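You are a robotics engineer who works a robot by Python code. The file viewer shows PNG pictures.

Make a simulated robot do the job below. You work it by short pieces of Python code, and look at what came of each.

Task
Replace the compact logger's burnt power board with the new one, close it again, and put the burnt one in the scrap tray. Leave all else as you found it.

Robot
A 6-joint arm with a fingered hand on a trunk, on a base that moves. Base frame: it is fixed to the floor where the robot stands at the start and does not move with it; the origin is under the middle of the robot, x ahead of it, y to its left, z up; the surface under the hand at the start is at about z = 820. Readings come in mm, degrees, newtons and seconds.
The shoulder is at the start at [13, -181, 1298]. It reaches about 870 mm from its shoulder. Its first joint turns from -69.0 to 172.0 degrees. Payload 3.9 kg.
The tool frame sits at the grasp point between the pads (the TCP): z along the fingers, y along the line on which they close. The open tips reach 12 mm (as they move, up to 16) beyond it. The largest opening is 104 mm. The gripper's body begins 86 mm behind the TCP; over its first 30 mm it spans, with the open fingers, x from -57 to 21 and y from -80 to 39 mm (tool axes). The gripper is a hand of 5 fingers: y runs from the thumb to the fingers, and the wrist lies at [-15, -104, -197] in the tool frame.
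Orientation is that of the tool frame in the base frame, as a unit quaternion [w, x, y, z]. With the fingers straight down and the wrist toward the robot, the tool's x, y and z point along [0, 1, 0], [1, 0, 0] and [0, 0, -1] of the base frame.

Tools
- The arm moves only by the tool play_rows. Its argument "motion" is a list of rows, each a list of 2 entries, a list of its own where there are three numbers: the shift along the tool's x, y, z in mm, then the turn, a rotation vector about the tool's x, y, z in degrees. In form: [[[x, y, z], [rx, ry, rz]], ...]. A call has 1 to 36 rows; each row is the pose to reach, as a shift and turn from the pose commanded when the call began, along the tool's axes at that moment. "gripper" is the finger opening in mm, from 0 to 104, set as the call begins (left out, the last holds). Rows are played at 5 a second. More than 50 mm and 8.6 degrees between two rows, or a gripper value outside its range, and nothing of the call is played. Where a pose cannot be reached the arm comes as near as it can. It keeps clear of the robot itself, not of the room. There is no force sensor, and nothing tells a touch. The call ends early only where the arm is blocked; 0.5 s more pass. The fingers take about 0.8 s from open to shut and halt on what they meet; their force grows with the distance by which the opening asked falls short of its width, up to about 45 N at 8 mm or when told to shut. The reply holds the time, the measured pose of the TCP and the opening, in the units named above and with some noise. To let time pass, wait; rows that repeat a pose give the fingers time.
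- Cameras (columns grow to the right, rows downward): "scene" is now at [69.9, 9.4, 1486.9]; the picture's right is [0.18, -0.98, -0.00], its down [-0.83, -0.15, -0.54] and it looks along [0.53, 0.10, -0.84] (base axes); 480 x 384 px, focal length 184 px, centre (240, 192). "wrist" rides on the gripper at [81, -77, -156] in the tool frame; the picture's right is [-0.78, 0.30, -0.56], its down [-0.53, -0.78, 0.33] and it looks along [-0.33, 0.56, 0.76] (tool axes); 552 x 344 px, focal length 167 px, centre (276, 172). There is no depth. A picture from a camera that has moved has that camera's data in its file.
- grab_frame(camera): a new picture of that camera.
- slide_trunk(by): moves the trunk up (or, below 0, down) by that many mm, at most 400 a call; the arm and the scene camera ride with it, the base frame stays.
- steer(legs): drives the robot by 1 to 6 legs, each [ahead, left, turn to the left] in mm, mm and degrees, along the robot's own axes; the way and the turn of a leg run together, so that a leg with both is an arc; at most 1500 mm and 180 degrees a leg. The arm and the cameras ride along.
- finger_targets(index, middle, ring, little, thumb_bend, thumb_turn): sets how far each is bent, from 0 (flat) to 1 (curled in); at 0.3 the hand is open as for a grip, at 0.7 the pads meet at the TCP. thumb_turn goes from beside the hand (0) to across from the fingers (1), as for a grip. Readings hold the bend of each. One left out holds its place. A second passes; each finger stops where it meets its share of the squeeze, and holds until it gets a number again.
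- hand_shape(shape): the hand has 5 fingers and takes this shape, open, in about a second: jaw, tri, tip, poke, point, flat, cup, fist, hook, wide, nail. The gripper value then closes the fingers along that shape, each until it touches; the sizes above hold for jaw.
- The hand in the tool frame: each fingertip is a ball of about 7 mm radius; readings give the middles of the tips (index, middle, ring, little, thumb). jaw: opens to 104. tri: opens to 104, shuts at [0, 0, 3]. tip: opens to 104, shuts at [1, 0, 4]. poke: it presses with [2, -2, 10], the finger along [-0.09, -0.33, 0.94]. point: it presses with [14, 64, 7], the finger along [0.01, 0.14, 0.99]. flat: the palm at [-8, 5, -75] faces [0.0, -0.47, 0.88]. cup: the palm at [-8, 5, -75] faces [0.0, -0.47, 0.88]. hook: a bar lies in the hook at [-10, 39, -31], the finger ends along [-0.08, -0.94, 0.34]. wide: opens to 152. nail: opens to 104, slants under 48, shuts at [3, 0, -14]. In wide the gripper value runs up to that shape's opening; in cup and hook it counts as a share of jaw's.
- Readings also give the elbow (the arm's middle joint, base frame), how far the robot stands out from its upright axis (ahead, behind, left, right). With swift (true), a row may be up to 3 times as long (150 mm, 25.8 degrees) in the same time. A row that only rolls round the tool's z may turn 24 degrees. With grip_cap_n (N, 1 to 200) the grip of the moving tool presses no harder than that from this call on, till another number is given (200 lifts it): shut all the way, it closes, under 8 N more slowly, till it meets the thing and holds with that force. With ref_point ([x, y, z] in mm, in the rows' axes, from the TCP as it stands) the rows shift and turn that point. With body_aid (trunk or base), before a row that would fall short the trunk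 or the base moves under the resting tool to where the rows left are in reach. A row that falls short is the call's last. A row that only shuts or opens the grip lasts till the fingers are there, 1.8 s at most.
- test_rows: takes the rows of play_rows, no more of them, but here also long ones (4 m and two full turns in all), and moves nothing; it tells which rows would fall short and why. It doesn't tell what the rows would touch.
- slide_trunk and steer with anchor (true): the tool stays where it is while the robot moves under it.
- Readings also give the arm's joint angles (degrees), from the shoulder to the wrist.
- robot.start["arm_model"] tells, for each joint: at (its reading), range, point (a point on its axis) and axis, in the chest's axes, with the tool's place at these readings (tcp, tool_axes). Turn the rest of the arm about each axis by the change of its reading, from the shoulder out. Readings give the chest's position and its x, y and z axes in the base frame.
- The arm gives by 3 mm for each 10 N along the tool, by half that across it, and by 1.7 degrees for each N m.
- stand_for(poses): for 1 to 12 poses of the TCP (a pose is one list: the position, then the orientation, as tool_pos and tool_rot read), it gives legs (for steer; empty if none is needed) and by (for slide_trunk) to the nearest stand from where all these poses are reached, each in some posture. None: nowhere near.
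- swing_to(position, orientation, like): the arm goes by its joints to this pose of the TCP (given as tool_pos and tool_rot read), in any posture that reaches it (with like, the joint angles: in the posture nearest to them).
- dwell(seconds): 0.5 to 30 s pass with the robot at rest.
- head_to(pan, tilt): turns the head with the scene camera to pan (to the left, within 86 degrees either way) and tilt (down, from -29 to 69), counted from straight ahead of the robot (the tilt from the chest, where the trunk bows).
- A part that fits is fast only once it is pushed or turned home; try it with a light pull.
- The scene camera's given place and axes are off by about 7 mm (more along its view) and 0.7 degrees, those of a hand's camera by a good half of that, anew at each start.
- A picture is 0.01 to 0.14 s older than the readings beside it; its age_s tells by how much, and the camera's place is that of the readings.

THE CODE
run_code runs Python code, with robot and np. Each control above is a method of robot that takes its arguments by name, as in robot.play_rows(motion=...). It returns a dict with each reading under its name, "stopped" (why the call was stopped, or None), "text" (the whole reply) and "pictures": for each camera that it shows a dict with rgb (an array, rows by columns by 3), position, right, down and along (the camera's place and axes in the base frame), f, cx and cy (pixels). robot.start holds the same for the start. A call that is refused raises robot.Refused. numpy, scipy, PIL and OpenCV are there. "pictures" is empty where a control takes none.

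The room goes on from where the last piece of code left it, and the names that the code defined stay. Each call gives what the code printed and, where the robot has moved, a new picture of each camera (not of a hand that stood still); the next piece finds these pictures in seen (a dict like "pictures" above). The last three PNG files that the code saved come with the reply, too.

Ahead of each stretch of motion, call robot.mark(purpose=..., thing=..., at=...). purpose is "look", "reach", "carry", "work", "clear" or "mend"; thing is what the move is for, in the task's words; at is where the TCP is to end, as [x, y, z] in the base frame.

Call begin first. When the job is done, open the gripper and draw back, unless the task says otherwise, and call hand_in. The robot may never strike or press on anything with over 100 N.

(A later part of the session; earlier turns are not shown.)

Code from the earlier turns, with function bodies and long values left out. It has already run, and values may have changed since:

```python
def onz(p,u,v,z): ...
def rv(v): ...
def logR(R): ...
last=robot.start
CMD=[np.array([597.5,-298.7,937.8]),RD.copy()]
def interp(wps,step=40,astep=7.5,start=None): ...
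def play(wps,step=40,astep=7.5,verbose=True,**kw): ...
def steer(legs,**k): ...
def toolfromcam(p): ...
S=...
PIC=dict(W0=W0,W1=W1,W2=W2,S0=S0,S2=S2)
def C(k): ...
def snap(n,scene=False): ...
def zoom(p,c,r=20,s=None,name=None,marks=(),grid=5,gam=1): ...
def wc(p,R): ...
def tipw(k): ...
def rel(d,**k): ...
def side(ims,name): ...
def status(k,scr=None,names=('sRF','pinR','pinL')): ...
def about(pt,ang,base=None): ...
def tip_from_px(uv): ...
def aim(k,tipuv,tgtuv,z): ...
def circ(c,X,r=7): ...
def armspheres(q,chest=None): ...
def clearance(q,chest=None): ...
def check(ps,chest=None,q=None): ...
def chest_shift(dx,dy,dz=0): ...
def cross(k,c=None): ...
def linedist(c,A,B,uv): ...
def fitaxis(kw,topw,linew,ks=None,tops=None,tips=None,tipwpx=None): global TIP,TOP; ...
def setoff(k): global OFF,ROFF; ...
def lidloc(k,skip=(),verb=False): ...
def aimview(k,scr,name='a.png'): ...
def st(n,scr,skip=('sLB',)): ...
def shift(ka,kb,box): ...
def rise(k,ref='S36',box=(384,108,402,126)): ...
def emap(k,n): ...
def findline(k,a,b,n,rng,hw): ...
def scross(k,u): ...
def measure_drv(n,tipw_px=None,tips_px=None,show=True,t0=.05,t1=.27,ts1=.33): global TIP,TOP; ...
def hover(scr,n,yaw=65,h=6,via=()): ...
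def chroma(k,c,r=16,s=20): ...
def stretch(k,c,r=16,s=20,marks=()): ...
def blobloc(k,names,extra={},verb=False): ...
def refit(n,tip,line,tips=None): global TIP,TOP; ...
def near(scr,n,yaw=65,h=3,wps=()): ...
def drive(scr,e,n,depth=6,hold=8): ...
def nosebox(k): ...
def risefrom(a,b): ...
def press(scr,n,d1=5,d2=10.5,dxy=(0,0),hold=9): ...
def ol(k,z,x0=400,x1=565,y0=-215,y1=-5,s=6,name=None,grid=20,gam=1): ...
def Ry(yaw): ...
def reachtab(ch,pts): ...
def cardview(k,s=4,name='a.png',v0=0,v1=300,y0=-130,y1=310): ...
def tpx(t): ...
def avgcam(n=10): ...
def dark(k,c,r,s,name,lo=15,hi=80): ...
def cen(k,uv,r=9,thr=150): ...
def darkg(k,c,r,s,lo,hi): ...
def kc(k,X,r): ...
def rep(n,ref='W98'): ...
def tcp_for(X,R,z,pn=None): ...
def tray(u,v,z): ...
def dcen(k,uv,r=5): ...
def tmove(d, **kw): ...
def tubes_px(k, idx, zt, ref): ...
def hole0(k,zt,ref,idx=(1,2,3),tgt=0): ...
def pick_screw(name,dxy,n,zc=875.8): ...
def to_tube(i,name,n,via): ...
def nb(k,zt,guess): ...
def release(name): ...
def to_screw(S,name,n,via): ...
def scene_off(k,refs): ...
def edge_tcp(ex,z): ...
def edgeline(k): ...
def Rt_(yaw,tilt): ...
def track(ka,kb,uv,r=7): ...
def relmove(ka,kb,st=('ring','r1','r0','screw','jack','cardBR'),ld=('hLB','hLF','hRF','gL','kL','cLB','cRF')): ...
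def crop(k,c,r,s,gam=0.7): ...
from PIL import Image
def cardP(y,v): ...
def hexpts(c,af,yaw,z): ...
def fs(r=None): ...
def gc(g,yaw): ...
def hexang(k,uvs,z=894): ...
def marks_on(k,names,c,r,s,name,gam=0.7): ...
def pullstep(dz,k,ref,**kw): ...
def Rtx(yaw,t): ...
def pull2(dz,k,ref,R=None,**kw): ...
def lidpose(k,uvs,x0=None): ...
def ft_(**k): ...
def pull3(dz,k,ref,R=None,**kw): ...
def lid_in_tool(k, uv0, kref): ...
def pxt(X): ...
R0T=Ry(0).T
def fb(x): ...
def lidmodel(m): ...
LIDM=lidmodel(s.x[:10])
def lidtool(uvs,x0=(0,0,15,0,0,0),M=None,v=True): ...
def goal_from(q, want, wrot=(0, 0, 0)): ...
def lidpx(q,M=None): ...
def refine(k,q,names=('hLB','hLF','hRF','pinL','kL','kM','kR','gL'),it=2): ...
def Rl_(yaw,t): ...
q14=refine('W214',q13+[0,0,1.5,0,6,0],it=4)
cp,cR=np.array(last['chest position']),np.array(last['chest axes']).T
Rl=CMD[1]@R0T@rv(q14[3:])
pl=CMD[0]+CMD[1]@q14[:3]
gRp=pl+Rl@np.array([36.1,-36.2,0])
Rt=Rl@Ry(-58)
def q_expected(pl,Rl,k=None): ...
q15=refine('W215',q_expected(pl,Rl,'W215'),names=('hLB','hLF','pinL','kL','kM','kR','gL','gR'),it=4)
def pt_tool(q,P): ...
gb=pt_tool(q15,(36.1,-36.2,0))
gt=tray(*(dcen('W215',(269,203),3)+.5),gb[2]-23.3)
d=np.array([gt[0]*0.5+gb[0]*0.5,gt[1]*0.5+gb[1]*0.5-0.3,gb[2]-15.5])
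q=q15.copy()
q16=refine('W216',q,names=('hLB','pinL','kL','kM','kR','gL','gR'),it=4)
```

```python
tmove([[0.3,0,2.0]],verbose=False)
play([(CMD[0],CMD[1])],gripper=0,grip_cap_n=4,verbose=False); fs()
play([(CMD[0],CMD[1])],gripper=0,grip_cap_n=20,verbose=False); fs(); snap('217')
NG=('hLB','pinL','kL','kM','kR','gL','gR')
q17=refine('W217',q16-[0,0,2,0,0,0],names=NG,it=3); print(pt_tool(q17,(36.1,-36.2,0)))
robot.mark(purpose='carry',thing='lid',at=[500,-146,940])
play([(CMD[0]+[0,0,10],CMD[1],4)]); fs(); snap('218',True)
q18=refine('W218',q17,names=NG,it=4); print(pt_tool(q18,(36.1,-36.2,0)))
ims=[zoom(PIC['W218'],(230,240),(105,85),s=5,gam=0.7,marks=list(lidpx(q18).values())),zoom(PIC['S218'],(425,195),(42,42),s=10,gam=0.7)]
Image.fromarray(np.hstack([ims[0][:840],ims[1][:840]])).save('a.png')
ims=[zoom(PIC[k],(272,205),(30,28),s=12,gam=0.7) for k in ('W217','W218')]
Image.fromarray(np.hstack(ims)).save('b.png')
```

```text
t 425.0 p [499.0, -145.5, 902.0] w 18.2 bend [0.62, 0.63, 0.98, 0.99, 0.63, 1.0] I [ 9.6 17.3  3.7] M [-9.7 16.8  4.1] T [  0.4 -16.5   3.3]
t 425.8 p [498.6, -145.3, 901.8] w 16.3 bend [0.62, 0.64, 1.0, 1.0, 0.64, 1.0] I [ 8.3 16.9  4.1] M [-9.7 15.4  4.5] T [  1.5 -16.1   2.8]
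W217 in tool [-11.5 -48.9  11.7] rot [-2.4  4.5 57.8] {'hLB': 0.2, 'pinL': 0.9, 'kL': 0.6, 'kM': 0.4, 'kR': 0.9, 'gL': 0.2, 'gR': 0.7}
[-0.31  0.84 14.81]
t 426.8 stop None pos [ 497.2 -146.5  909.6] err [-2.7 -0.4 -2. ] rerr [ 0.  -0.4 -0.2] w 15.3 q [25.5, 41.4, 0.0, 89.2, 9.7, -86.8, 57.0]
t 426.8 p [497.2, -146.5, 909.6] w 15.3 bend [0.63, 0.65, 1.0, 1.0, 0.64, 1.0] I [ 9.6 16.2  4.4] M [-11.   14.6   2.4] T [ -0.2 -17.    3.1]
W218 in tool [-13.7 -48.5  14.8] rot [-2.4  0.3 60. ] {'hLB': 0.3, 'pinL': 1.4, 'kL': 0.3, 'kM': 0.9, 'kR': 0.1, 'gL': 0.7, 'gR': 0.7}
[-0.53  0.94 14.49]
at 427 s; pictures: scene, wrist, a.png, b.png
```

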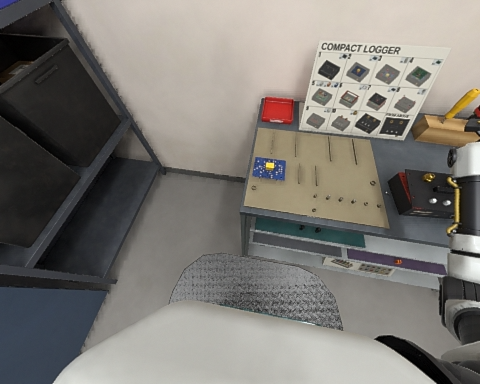

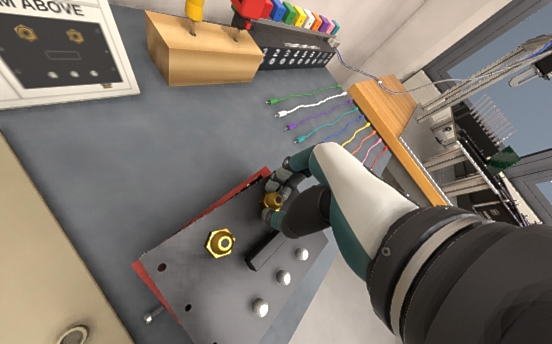

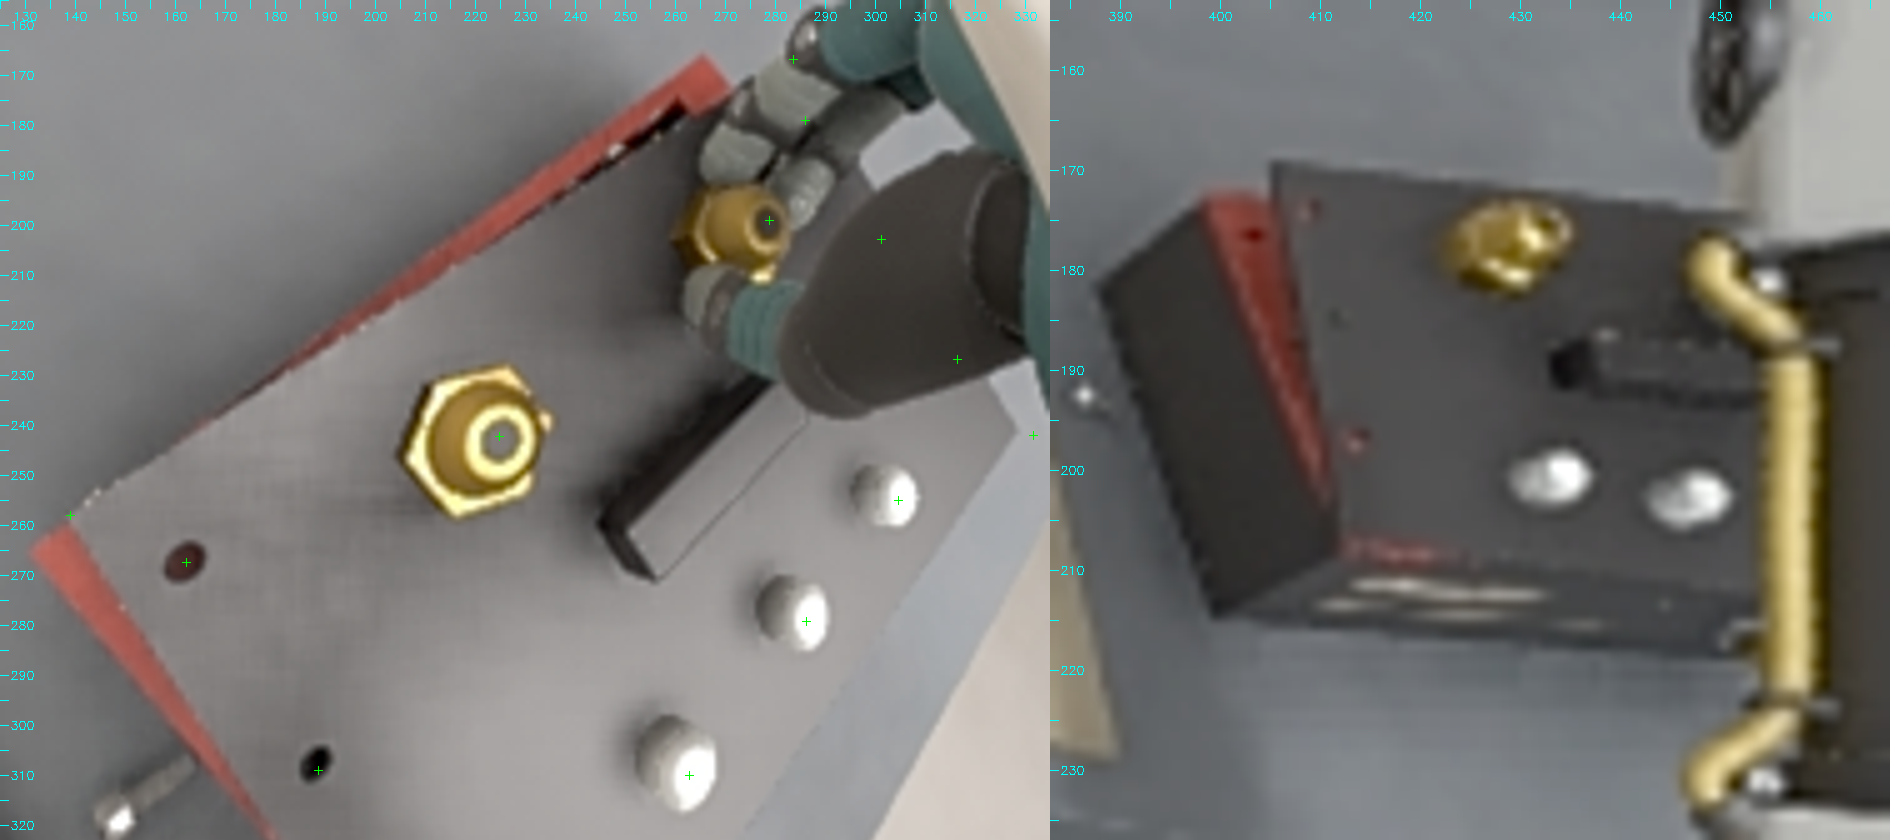

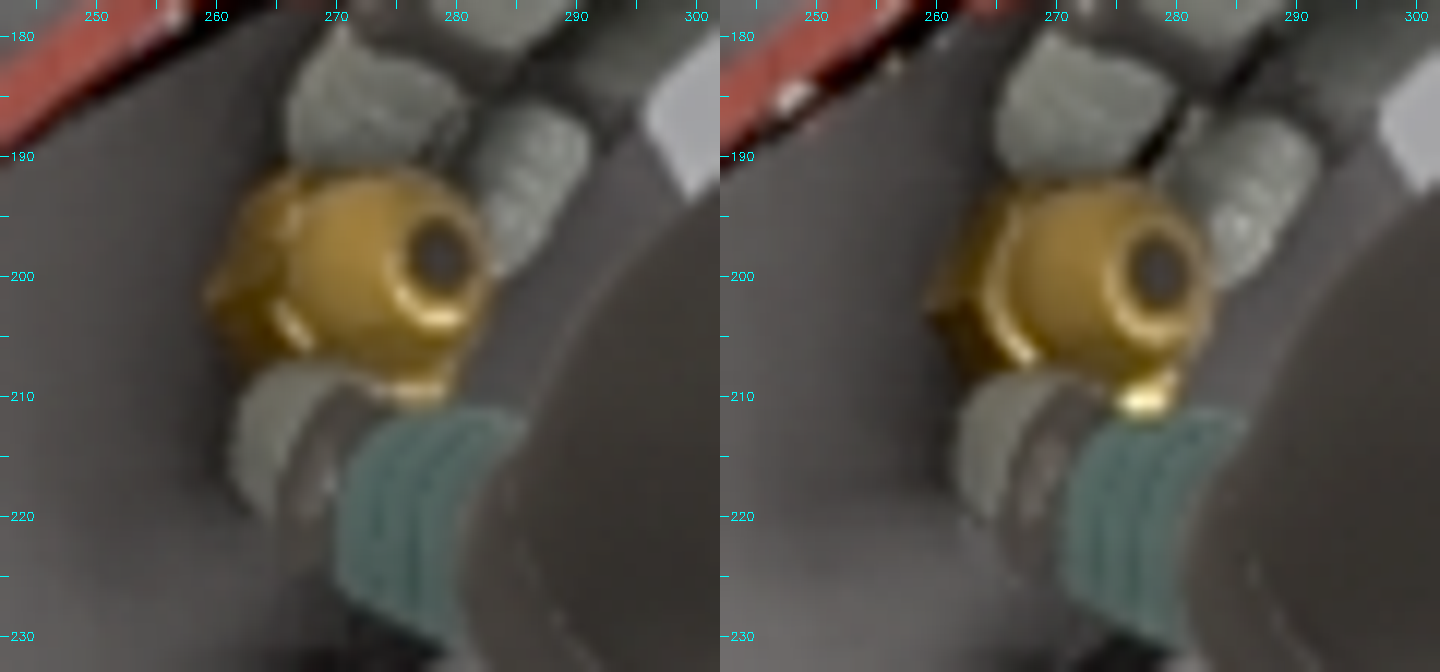

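```python
def lidworld(q,k=None):
    p,R=toolfromcam(PIC[k]); Rl=R@R0T@rv(q[3:]); pl=p+R@q[:3]
    print('  lid world',np.round(pl,1),np.round(logR(Rl),1),'corner z',{n:round(float((pl+Rl@np.array(LIDM[n],float))[2]),1) for n in ('cLF','cRF','cLB','cRB')}); return pl,Rl
lidworld(q17,'W217'); lidworld(q18,'W218')
play([(CMD[0]+[0,0,10],CMD[1],4)]); fs(); snap('219',True)
q19=refine('W219',q18+[0,0,3,0,-3,0],names=NG,it=4); print(pt_tool(q19,(36.1,-36.2,0))); lidworld(q19,'W219')
ims=[zoom(PIC['W219'],(230,240),(105,85),s=5,gam=0.7,marks=list(lidpx(q19).values())),zoom(PIC['S219'],(425,195),(42,42),s=10,gam=0.7)]
Image.fromarray(np.hstack([ims[0][:840],ims[1][:840]])).save('a.png')
ims=[zoom(PIC[k],(272,205),(30,28),s=12,gam=0.7) for k in ('W218','W219')]
Image.fromarray(np.hstack(ims)).save('b.png')
```

```text
lid world [ 464.3 -107.7  888.8] [ 0.8 -0.  -3.1] corner z {'cLF': 890.2, 'cRF': 887.5, 'cLB': 890.2, 'cRB': 887.5}
  lid world [ 463.5 -112.7  892.3] [-1.5 -3.7 -0.9] corner z {'cLF': 885.8, 'cRF': 890.4, 'cLB': 894.1, 'cRB': 898.7}
t 427.7 stop None pos [ 499.3 -146.9  923.5] err [-0.6 -0.8  1.9] rerr [ 0.2  0.  -0.1] w 15.2 q [27.0, 41.7, 0.0, 89.6, 10.1, -88.8, 56.1]
t 427.7 p [499.3, -146.9, 923.5] w 15.2 bend [0.63, 0.64, 1.0, 1.0, 0.64, 1.0] I [ 9.6 16.2  4.4] M [-11.   14.6   2.4] T [ -1.5 -15.6   3.7]
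W219 in tool [-15.3 -48.2  15.8] rot [-3.1 -1.1 61.5] {'hLB': 0.6, 'pinL': 0.5, 'kL': 0.7, 'kM': 0.8, 'kR': 0.4, 'gL': 0.9, 'gR': 0.4}
[-0.8   0.79 14.31]
  lid world [ 463.5 -111.4  904.5] [-2.6 -4.1  0.6] corner z {'cLF': 895.8, 'cRF': 903.9, 'cLB': 905.1, 'cRB': 913.2}
at 428 s; pictures: scene, wrist, a.png, b.png
```

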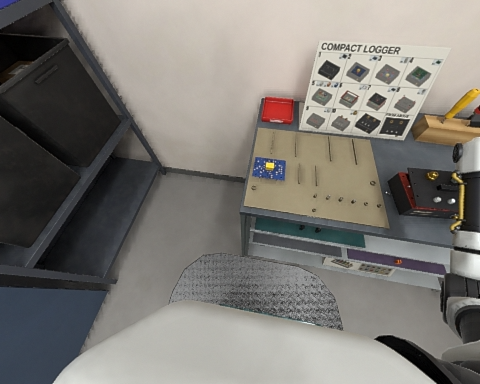

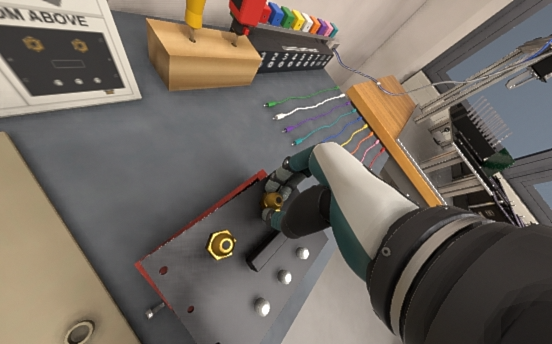

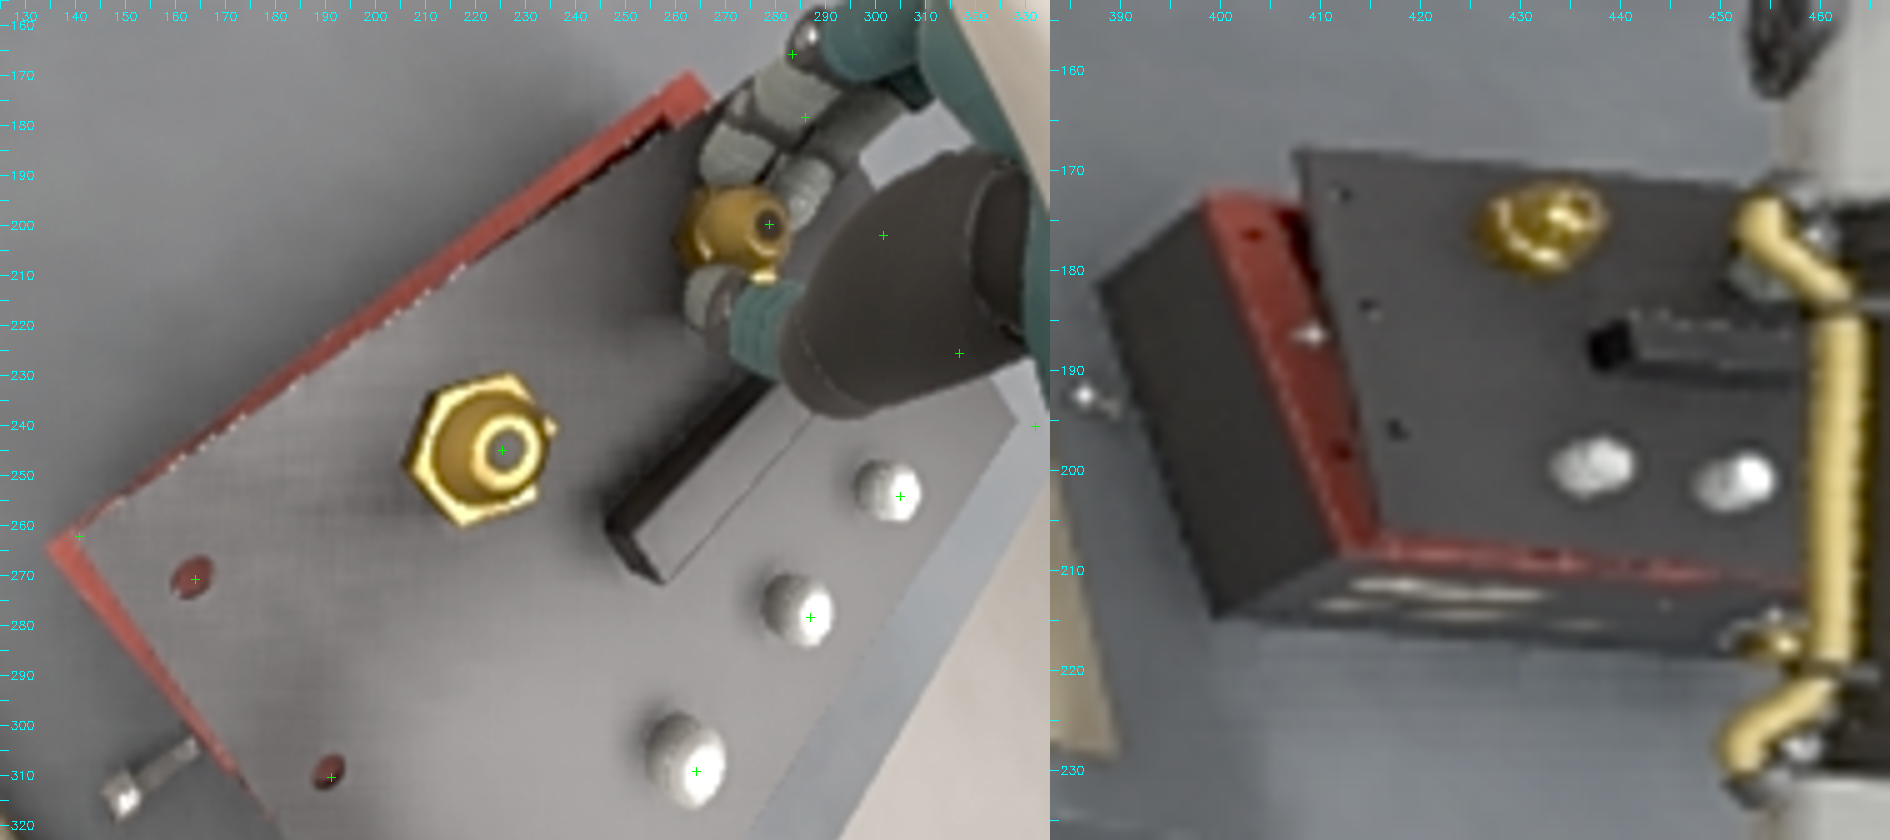

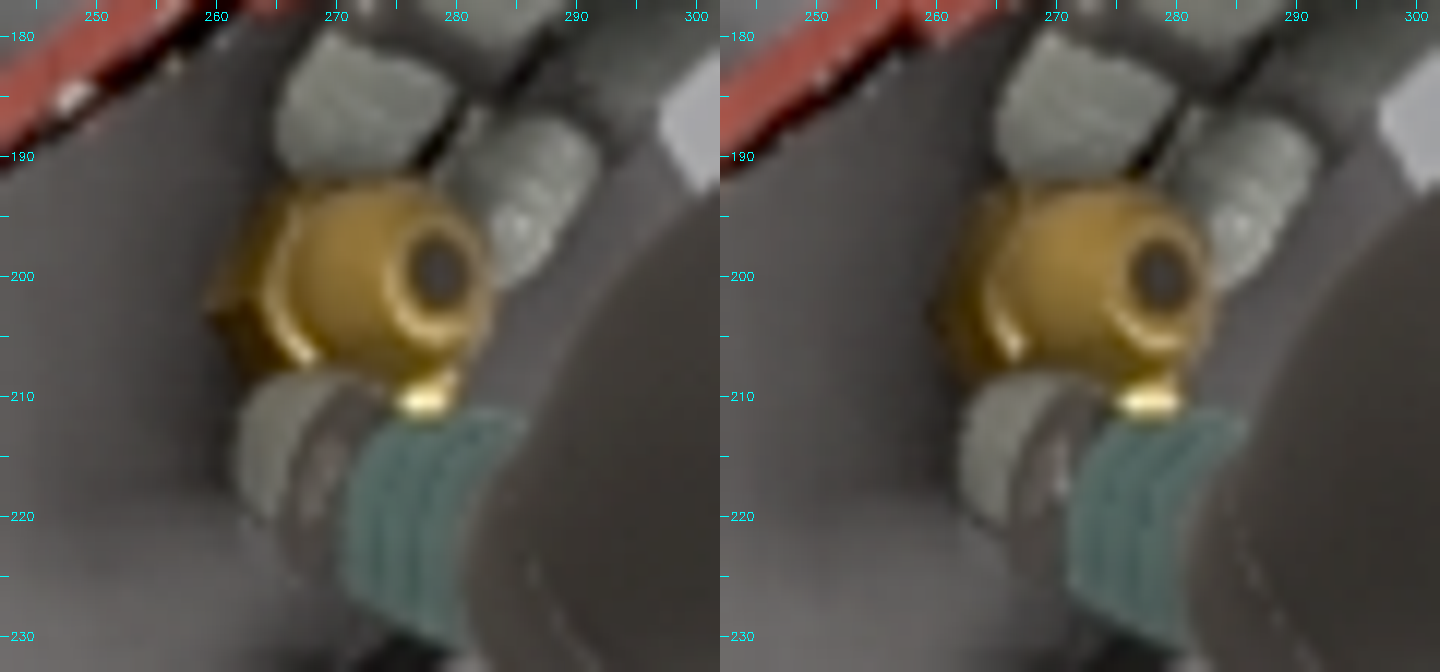

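```python
def smooth(wps,n,start=None):
    # resample a waypoint path with an ease-in/out profile into n rows
    ps=[tuple(start or CMD)]+interp(wps,2,0.5,start)
    L=np.r_[0,np.cumsum([np.linalg.norm(b[0]-a[0])+3*np.linalg.norm(logR(a[1].T@b[1])) for a,b in zip(ps[:-1],ps[1:])])]
    out=[]
    for i in range(1,n+1):
        s=i/n; s=0.25*s+0.75*(3*s*s-2*s**3); j=min(len(ps)-1,int(np.searchsorted(L,s*L[-1]-1e-6))); out.append((ps[j][0],ps[j][1],60))
    return out
robot.mark(purpose='carry',thing='lid',at=[676,126,850])
Rlev=rv([2,6,0])@CMD[1]; print(np.round(logR(Rlev@Ry(-60).T),1))
wps=[(CMD[0]+[3,3,22],rv([1,3,0])@CMD[1]),(np.array([530,-100,952.]),Rlev),(np.array([640,70,925.]),Rlev),(np.array([674,122,892.]),Rlev),(np.array([676,126,876.]),Rlev)]
print(check(wps))
play(smooth(wps,18),astep=8.5); fs(); snap('220',True)
zoom(PIC['W220'],(230,240),(125,100),s=5,gam=0.7,name='a.png')
ol('S220',840,x0=380,x1=760,y0=-220,y1=300,s=2.4,name='b.png',grid=50)
```

```text
[ 2.4  1.4 -1. ]
(0.0, 16.6, [62, -2, 35, -32, -78, 65], (110, 'logger', 13))
t 431.8 stop None pos [675.3 126.  877.8] err [-0.7  0.   1.8] rerr [ 0.1 -0.1 -0.1] w 14.7 q [60.9, -2.0, 0.0, 38.2, -31.7, -79.9, 64.3]
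t 431.8 p [675.3, 126.0, 877.8] w 14.7 bend [0.63, 0.65, 1.0, 1.0, 0.64, 1.0] I [ 7.9 16.6  3.7] M [-8.7 14.1  3.3] T [  1.2 -15.9   2.7]
a.png origin 105 140 scale 5
at 432 s; pictures: scene, wrist, a.png, b.png
```

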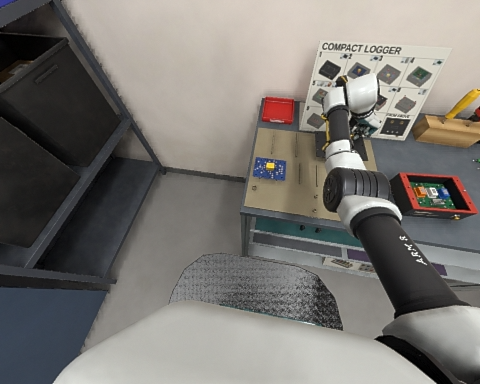

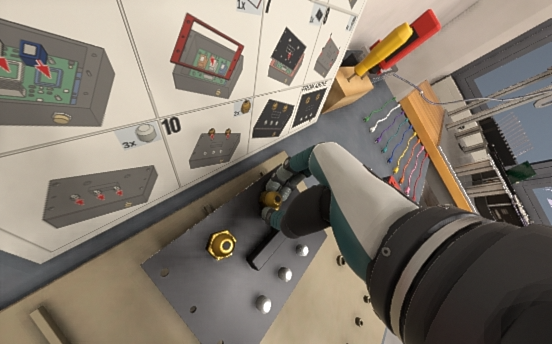

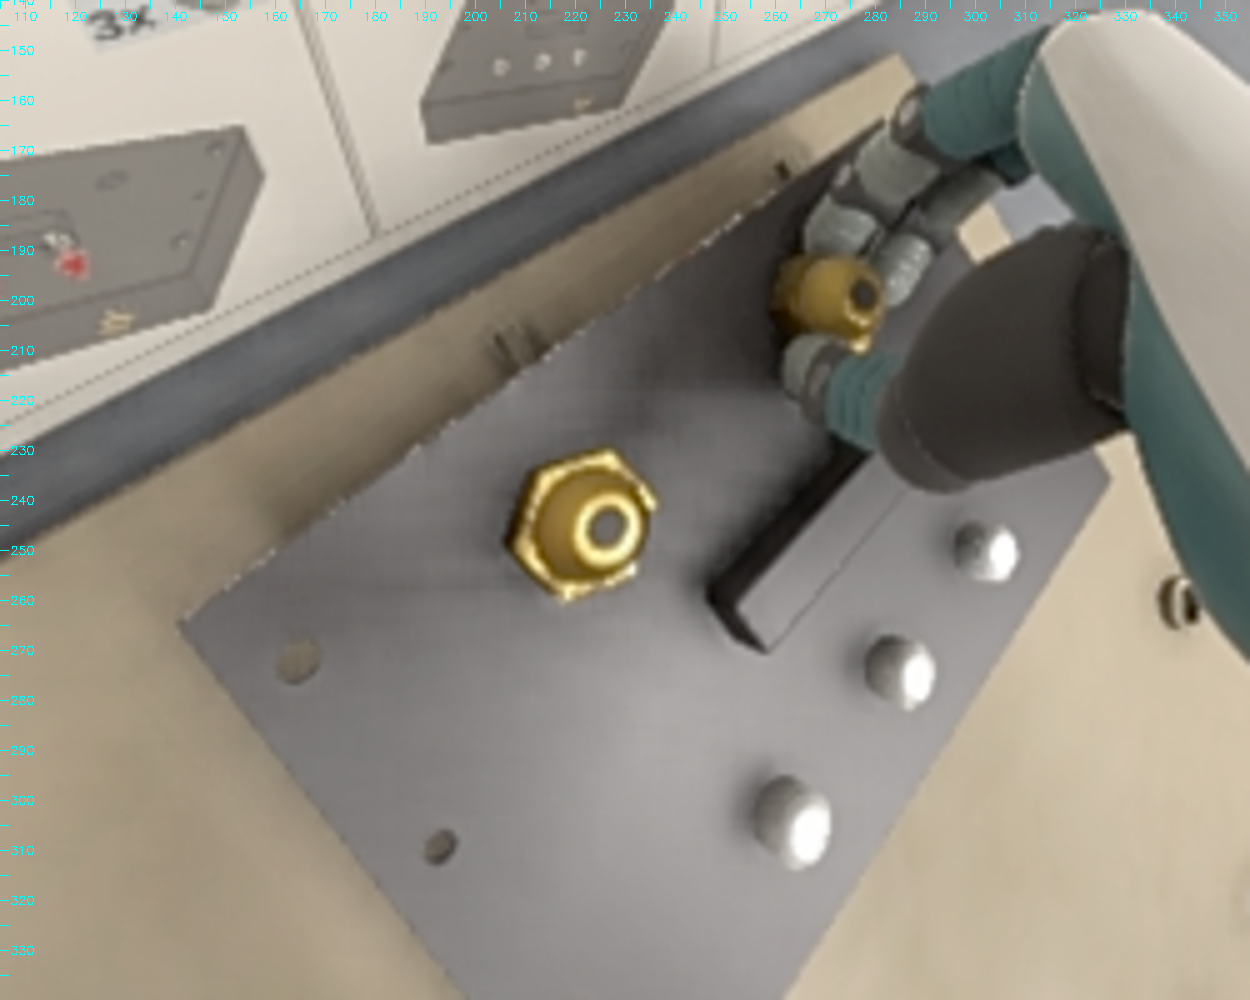

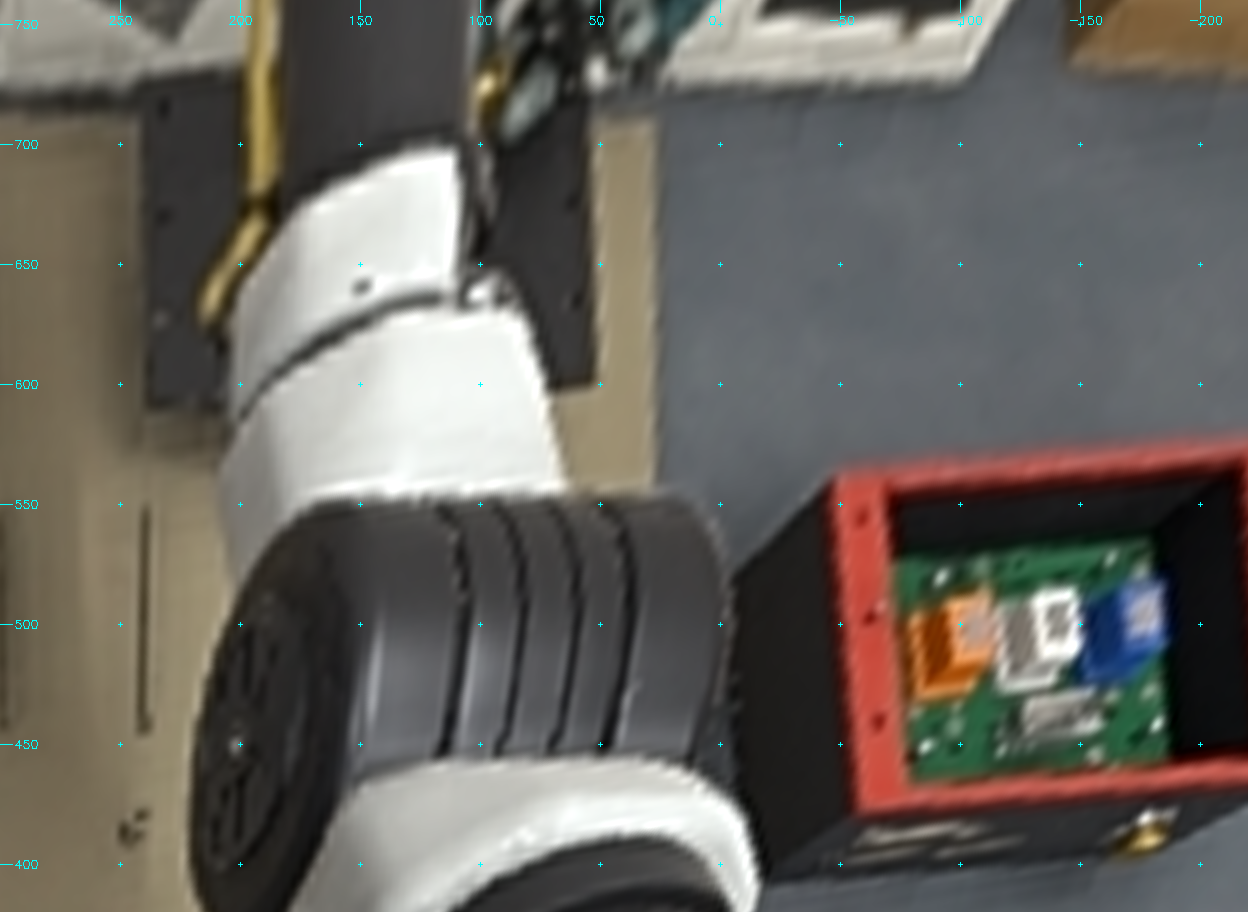

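```python
q20=lidtool({'hLB':(164.8,272.2),'pinL':(193,309.3),'cLB':(140.5,264.5),'cRF':(327,236),'kL':(263.5,304.3),'kM':(285,274.5),'kR':(302,250.3),'gL':(226.3,245.7),'gR':(277.5,198.3)},q19)
pl,Rl=lidworld(q20,'W220'); print(pt_tool(q20,(36.1,-36.2,0)))
p=C('W220'); print(onz(p,205.5,207,833),onz(p,261,173,833))
```

```text
in tool [-14.5 -45.9  19.2] rot [-0.7 -3.7 63.6] res 0.4
  lid world [639.2 158.9 860.4] [ 0.1 -1.4  2.4] corner z {'cLF': 859.1, 'cRF': 858.7, 'cLB': 862.2, 'cRB': 861.8}
[ 1.72  2.44 16.04]
[711.53 182.05 833.  ] [711.16  91.12 833.  ]
at 432 s; pictures: none, as the robot has not moved
```

```python
R2=rv([0,1,-2])@CMD[1]
play([(CMD[0]+[0,3,-16],R2,8),(CMD[0]+[0,3,-25.5],R2,4)]); fs(); snap('221')
zoom(PIC['W221'],(230,240),(125,100),s=5,gam=0.7,name='a.png',marks=list(lidpx(q20).values()))
ims=[zoom(PIC[k],(272,205),(30,28),s=12,gam=0.7) for k in ('W220','W221')]
Image.fromarray(np.hstack(ims)).save('b.png')
```

```text
t 433.3 stop None pos [675.7 129.6 853. ] err [-0.3  0.6  2.5] rerr [ 0.1 -0.4  0.2] w 14.8 q [62.5, -2.4, 0.0, 30.2, -32.9, -76.3, 69.1]
t 433.3 p [675.7, 129.6, 853.0] w 14.8 bend [0.63, 0.65, 1.0, 1.0, 0.64, 1.0] I [ 7.9 16.6  3.7] M [-8.7 14.1  3.3] T [  1.2 -15.9   2.7]
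a.png origin 105 140 scale 5
at 433 s; pictures: scene, wrist, a.png, b.png
```

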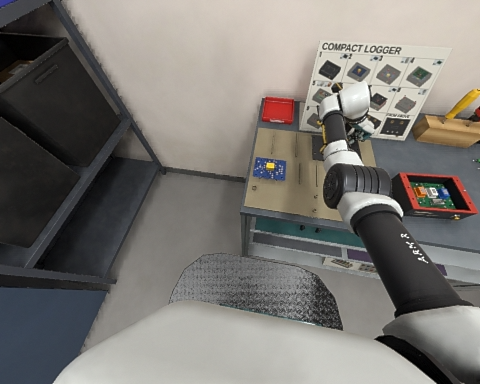

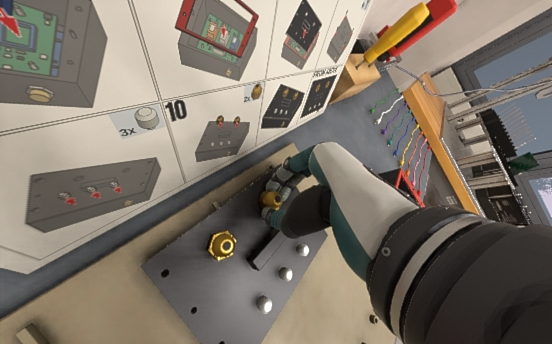

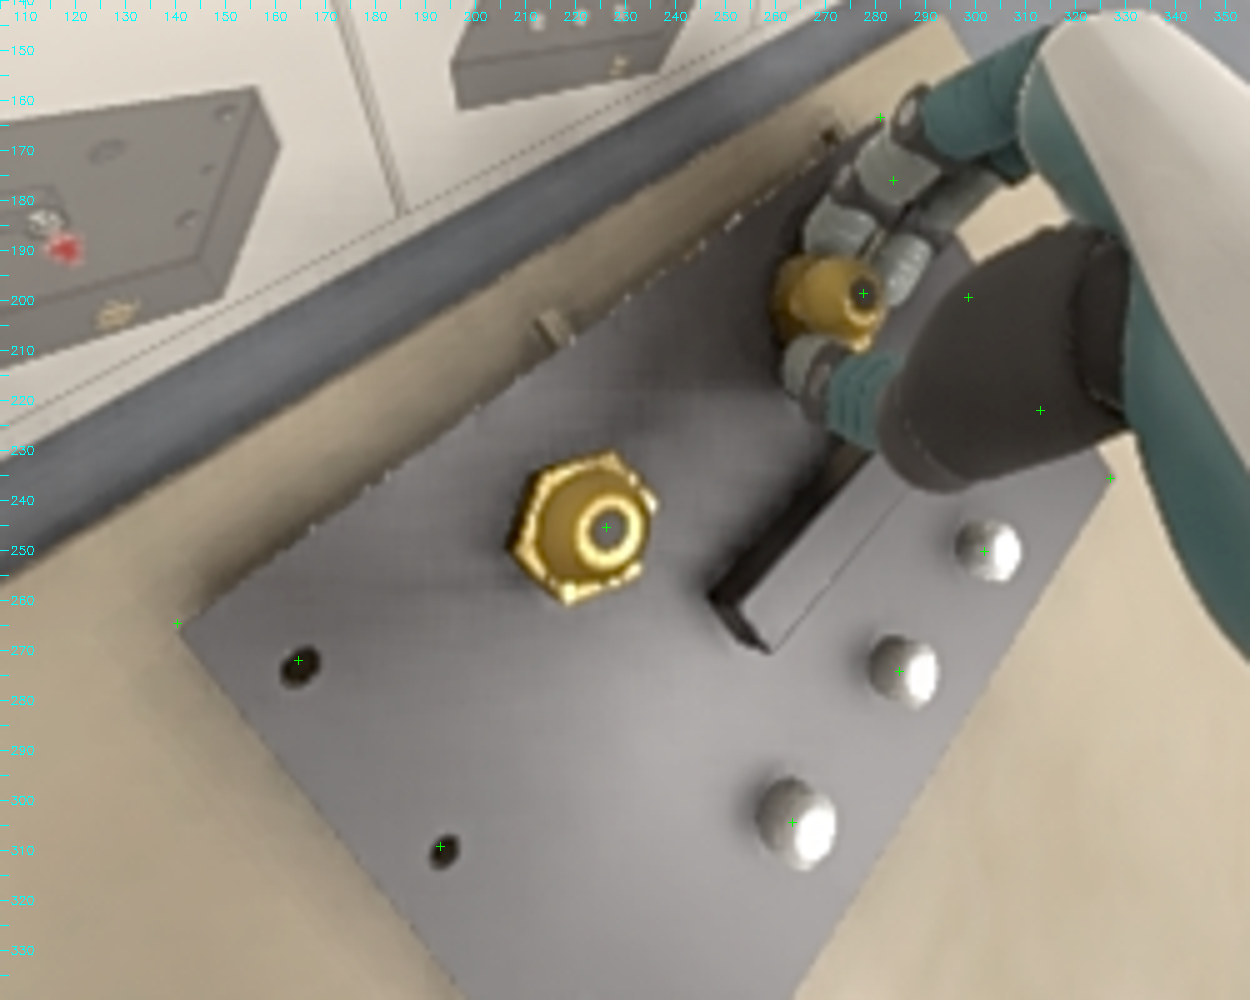

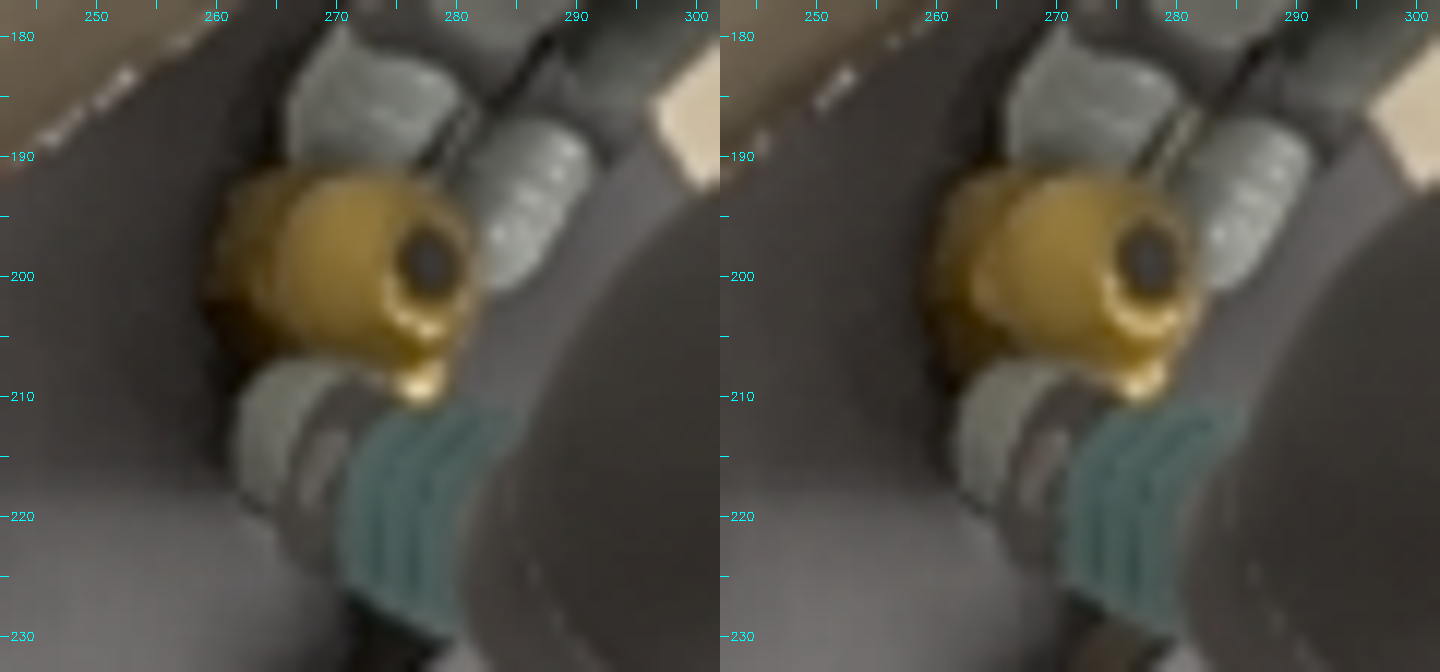

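```python
play([(CMD[0]+[0,0,-1.5],CMD[1])]); LIDGRIP=(CMD[0].copy(),CMD[1].copy())
robot.mark(purpose='clear',thing='lid',at=[676,129,890])
play([(CMD[0],CMD[1])],gripper=31); fs(); snap('222')
play([(CMD[0]+[0,0,30],CMD[1],15)]); snap('223')
robot.mark(purpose='reach',thing='main board',at=[490,-110,960])
wps=[(CMD[0]+[-20,-20,35],Ry(-58)),(np.array([560,-30,965.]),Ry(-70)),(np.array([480,-110,965.]),Ry(-85.8))]
print(check(wps)); play(smooth(wps,13),astep=8.5); fs(); snap('224',True)
zoom(PIC['W224'],(250,205),(75,75),s=7,gam=0.7,name='a.png')
zoom(PIC['W223'],(230,240),(125,100),s=4,gam=0.7,name='b.png')
```

```text
t 433.7 stop None pos [675.7 129.6 852.9] err [-0.3  0.6  3.9] rerr [-0.  -0.3  0.1] w 14.8 q [62.5, -2.3, 0.0, 30.0, -33.0, -76.2, 69.2]
t 435.1 stop None pos [675.5 129.4 853.1] err [-0.5  0.4  4.1] rerr [ 0.2 -0.4  0.1] w 33.0 q [62.7, -2.3, 0.0, 29.7, -32.8, -76.0, 69.2]
t 435.1 p [675.5, 129.4, 853.1] w 33.0 bend [0.56, 0.58, 0.97, 0.97, 0.58, 1.0] I [ 8.7 24.6  3.9] M [-9.9 22.7  4.2] T [  0.2 -23.6   2.5]
t 436.0 stop None pos [674.8 129.9 880.7] err [-1.2  0.9  1.7] rerr [ 0.4 -0.2  0.2] w 31.1 q [63.1, -2.3, 0.0, 34.6, -32.1, -80.6, 66.3]
(0.0, 4.1, [40, 30, 85, -11, -111, 65], (111, 'bench', 0))
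t 438.9 stop None pos [ 478.2 -109.1  966.8] err [-1.8  0.9  1.8] rerr [ 0.  -0.3 -0.3] w 31.5 q [39.6, 30.2, 0.0, 86.2, -11.5, -112.2, 64.8]
t 438.9 p [478.2, -109.1, 966.8] w 31.5 bend [0.58, 0.58, 0.95, 0.96, 0.58, 1.0] I [ 8.3 22.3  4.8] M [-9.9 22.7  4.2] T [  0.2 -23.6   2.5]
a.png origin 175 130 scale 7
b.png origin 105 140 scale 4
at 439 s; pictures: scene, wrist, a.png, b.png
```

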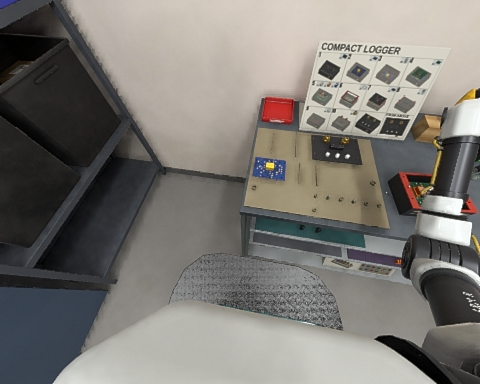

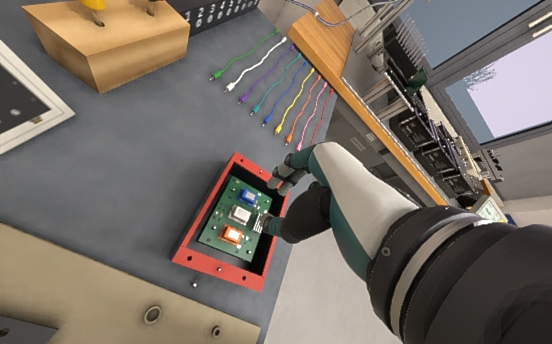

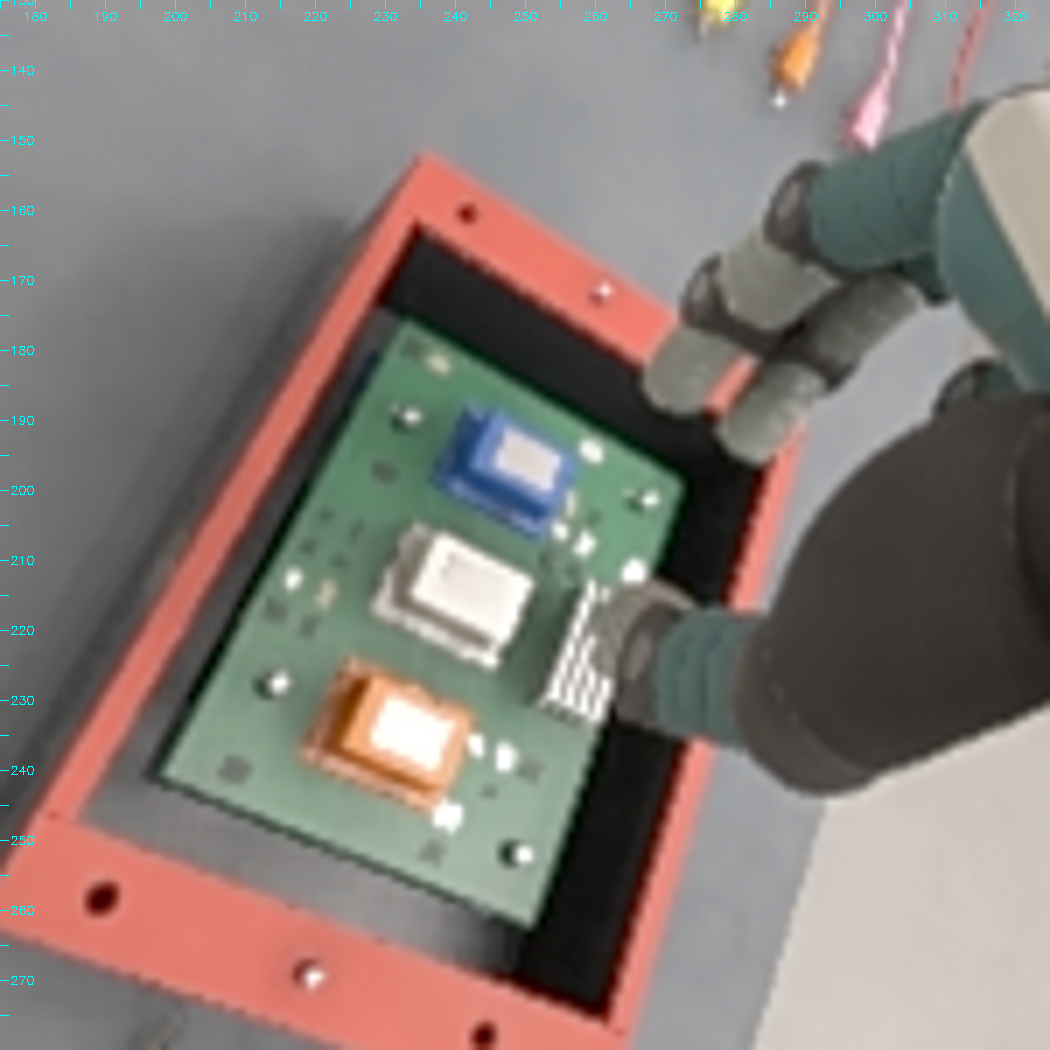

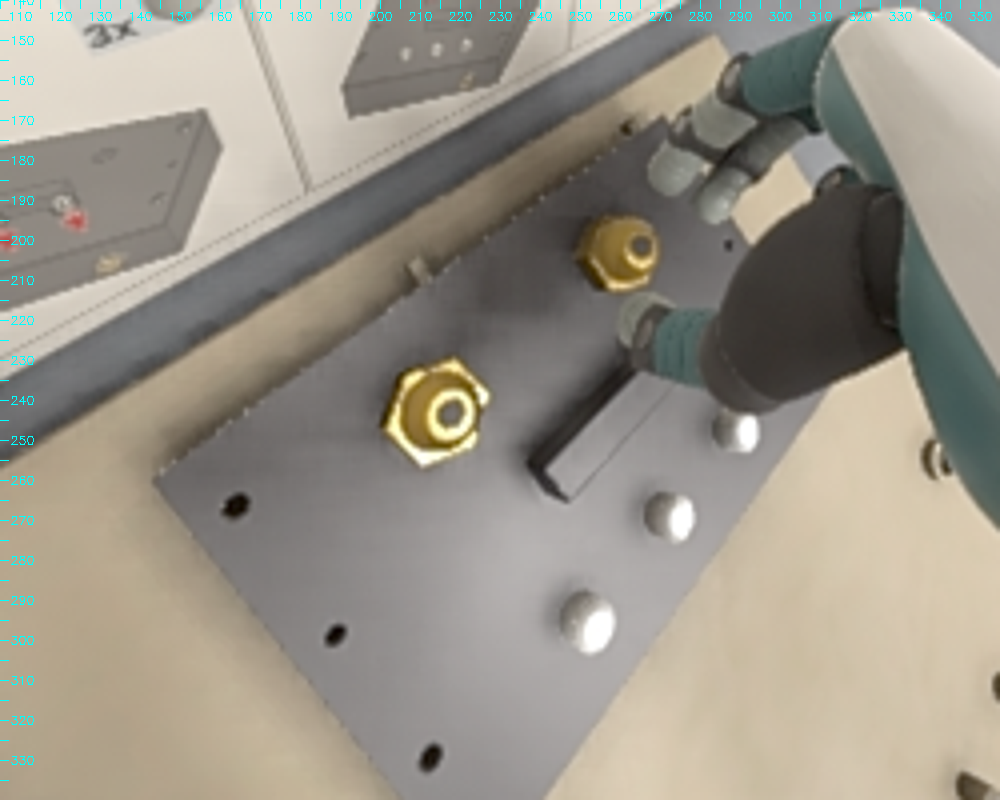

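```python
GM={'hLB':(48,81,0),'hLF':(-32.3,81,0),'hRB':(48,-81,0),'hRF':(-32.3,-81,0),'pinL':(7.85,81,5),'pinR':(7.85,-81,5),'cRB':(64.6,-89.6,0),'cLB':(64.6,89.6,0),'cLF':(-64.6,89.6,0),'cRF':(-64.6,-89.6,0)}
qh=lidtool({'hLB':(189.5,258.3),'hLF':(244,277.8),'hRB':(241.6,160.4),'cRB':(235.3,151.3),'pinL':(219,269),'pinR':(260.7,171.7)},[0,0,85,0,0,90],M=GM)
p,R=toolfromcam(PIC['W224']); Rh=R@R0T@rv(qh[3:]); ph=p+R@qh[:3]; print(ph,logR(Rh))
S=[PIC[k]['rgb'].astype('f4') for k in ('S220','S221')]
PIC['S220a']=dict(PIC['S221']); PIC['S220a']['rgb']=np.mean(S,0).astype('u1')
zoom(PIC['S221'],(435,196),(45,28),s=16,gam=0.8,name='a.png')
zoom(PIC['W224'],(240,218),(42,48),s=11,gam=1.0,name='b.png')
cardview('W221',s=5,name='c.png',v0=60,v1=260,y0=90,y1=310)
```

```text
in tool [-6.3 -0.7 91. ] rot [ 1.4 -0.9 90.8] res 0.6
[ 473.62 -109.34  875.46] [ 0.45 -1.79  4.85]
Traceback (most recent call last):
  File "code254", line 4, in <module>
    S=[PIC[k]['rgb'].astype('f4') for k in ('S220','S221')]
       ~~~^^^
KeyError: 'S221'
at 439 s; pictures: none, as the robot has not moved
```

```python
zoom(PIC['S220'],(435,196),(45,28),s=16,gam=0.8,name='a.png')
zoom(PIC['W224'],(240,218),(42,48),s=11,gam=1.0,name='b.png')
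cardview('W221',s=5,name='c.png',v0=60,v1=260,y0=90,y1=310)
```

```text
a.png origin 390 168 scale 16
b.png origin 198 170 scale 11
at 439 s; pictures: a.png, b.png, c.png
```

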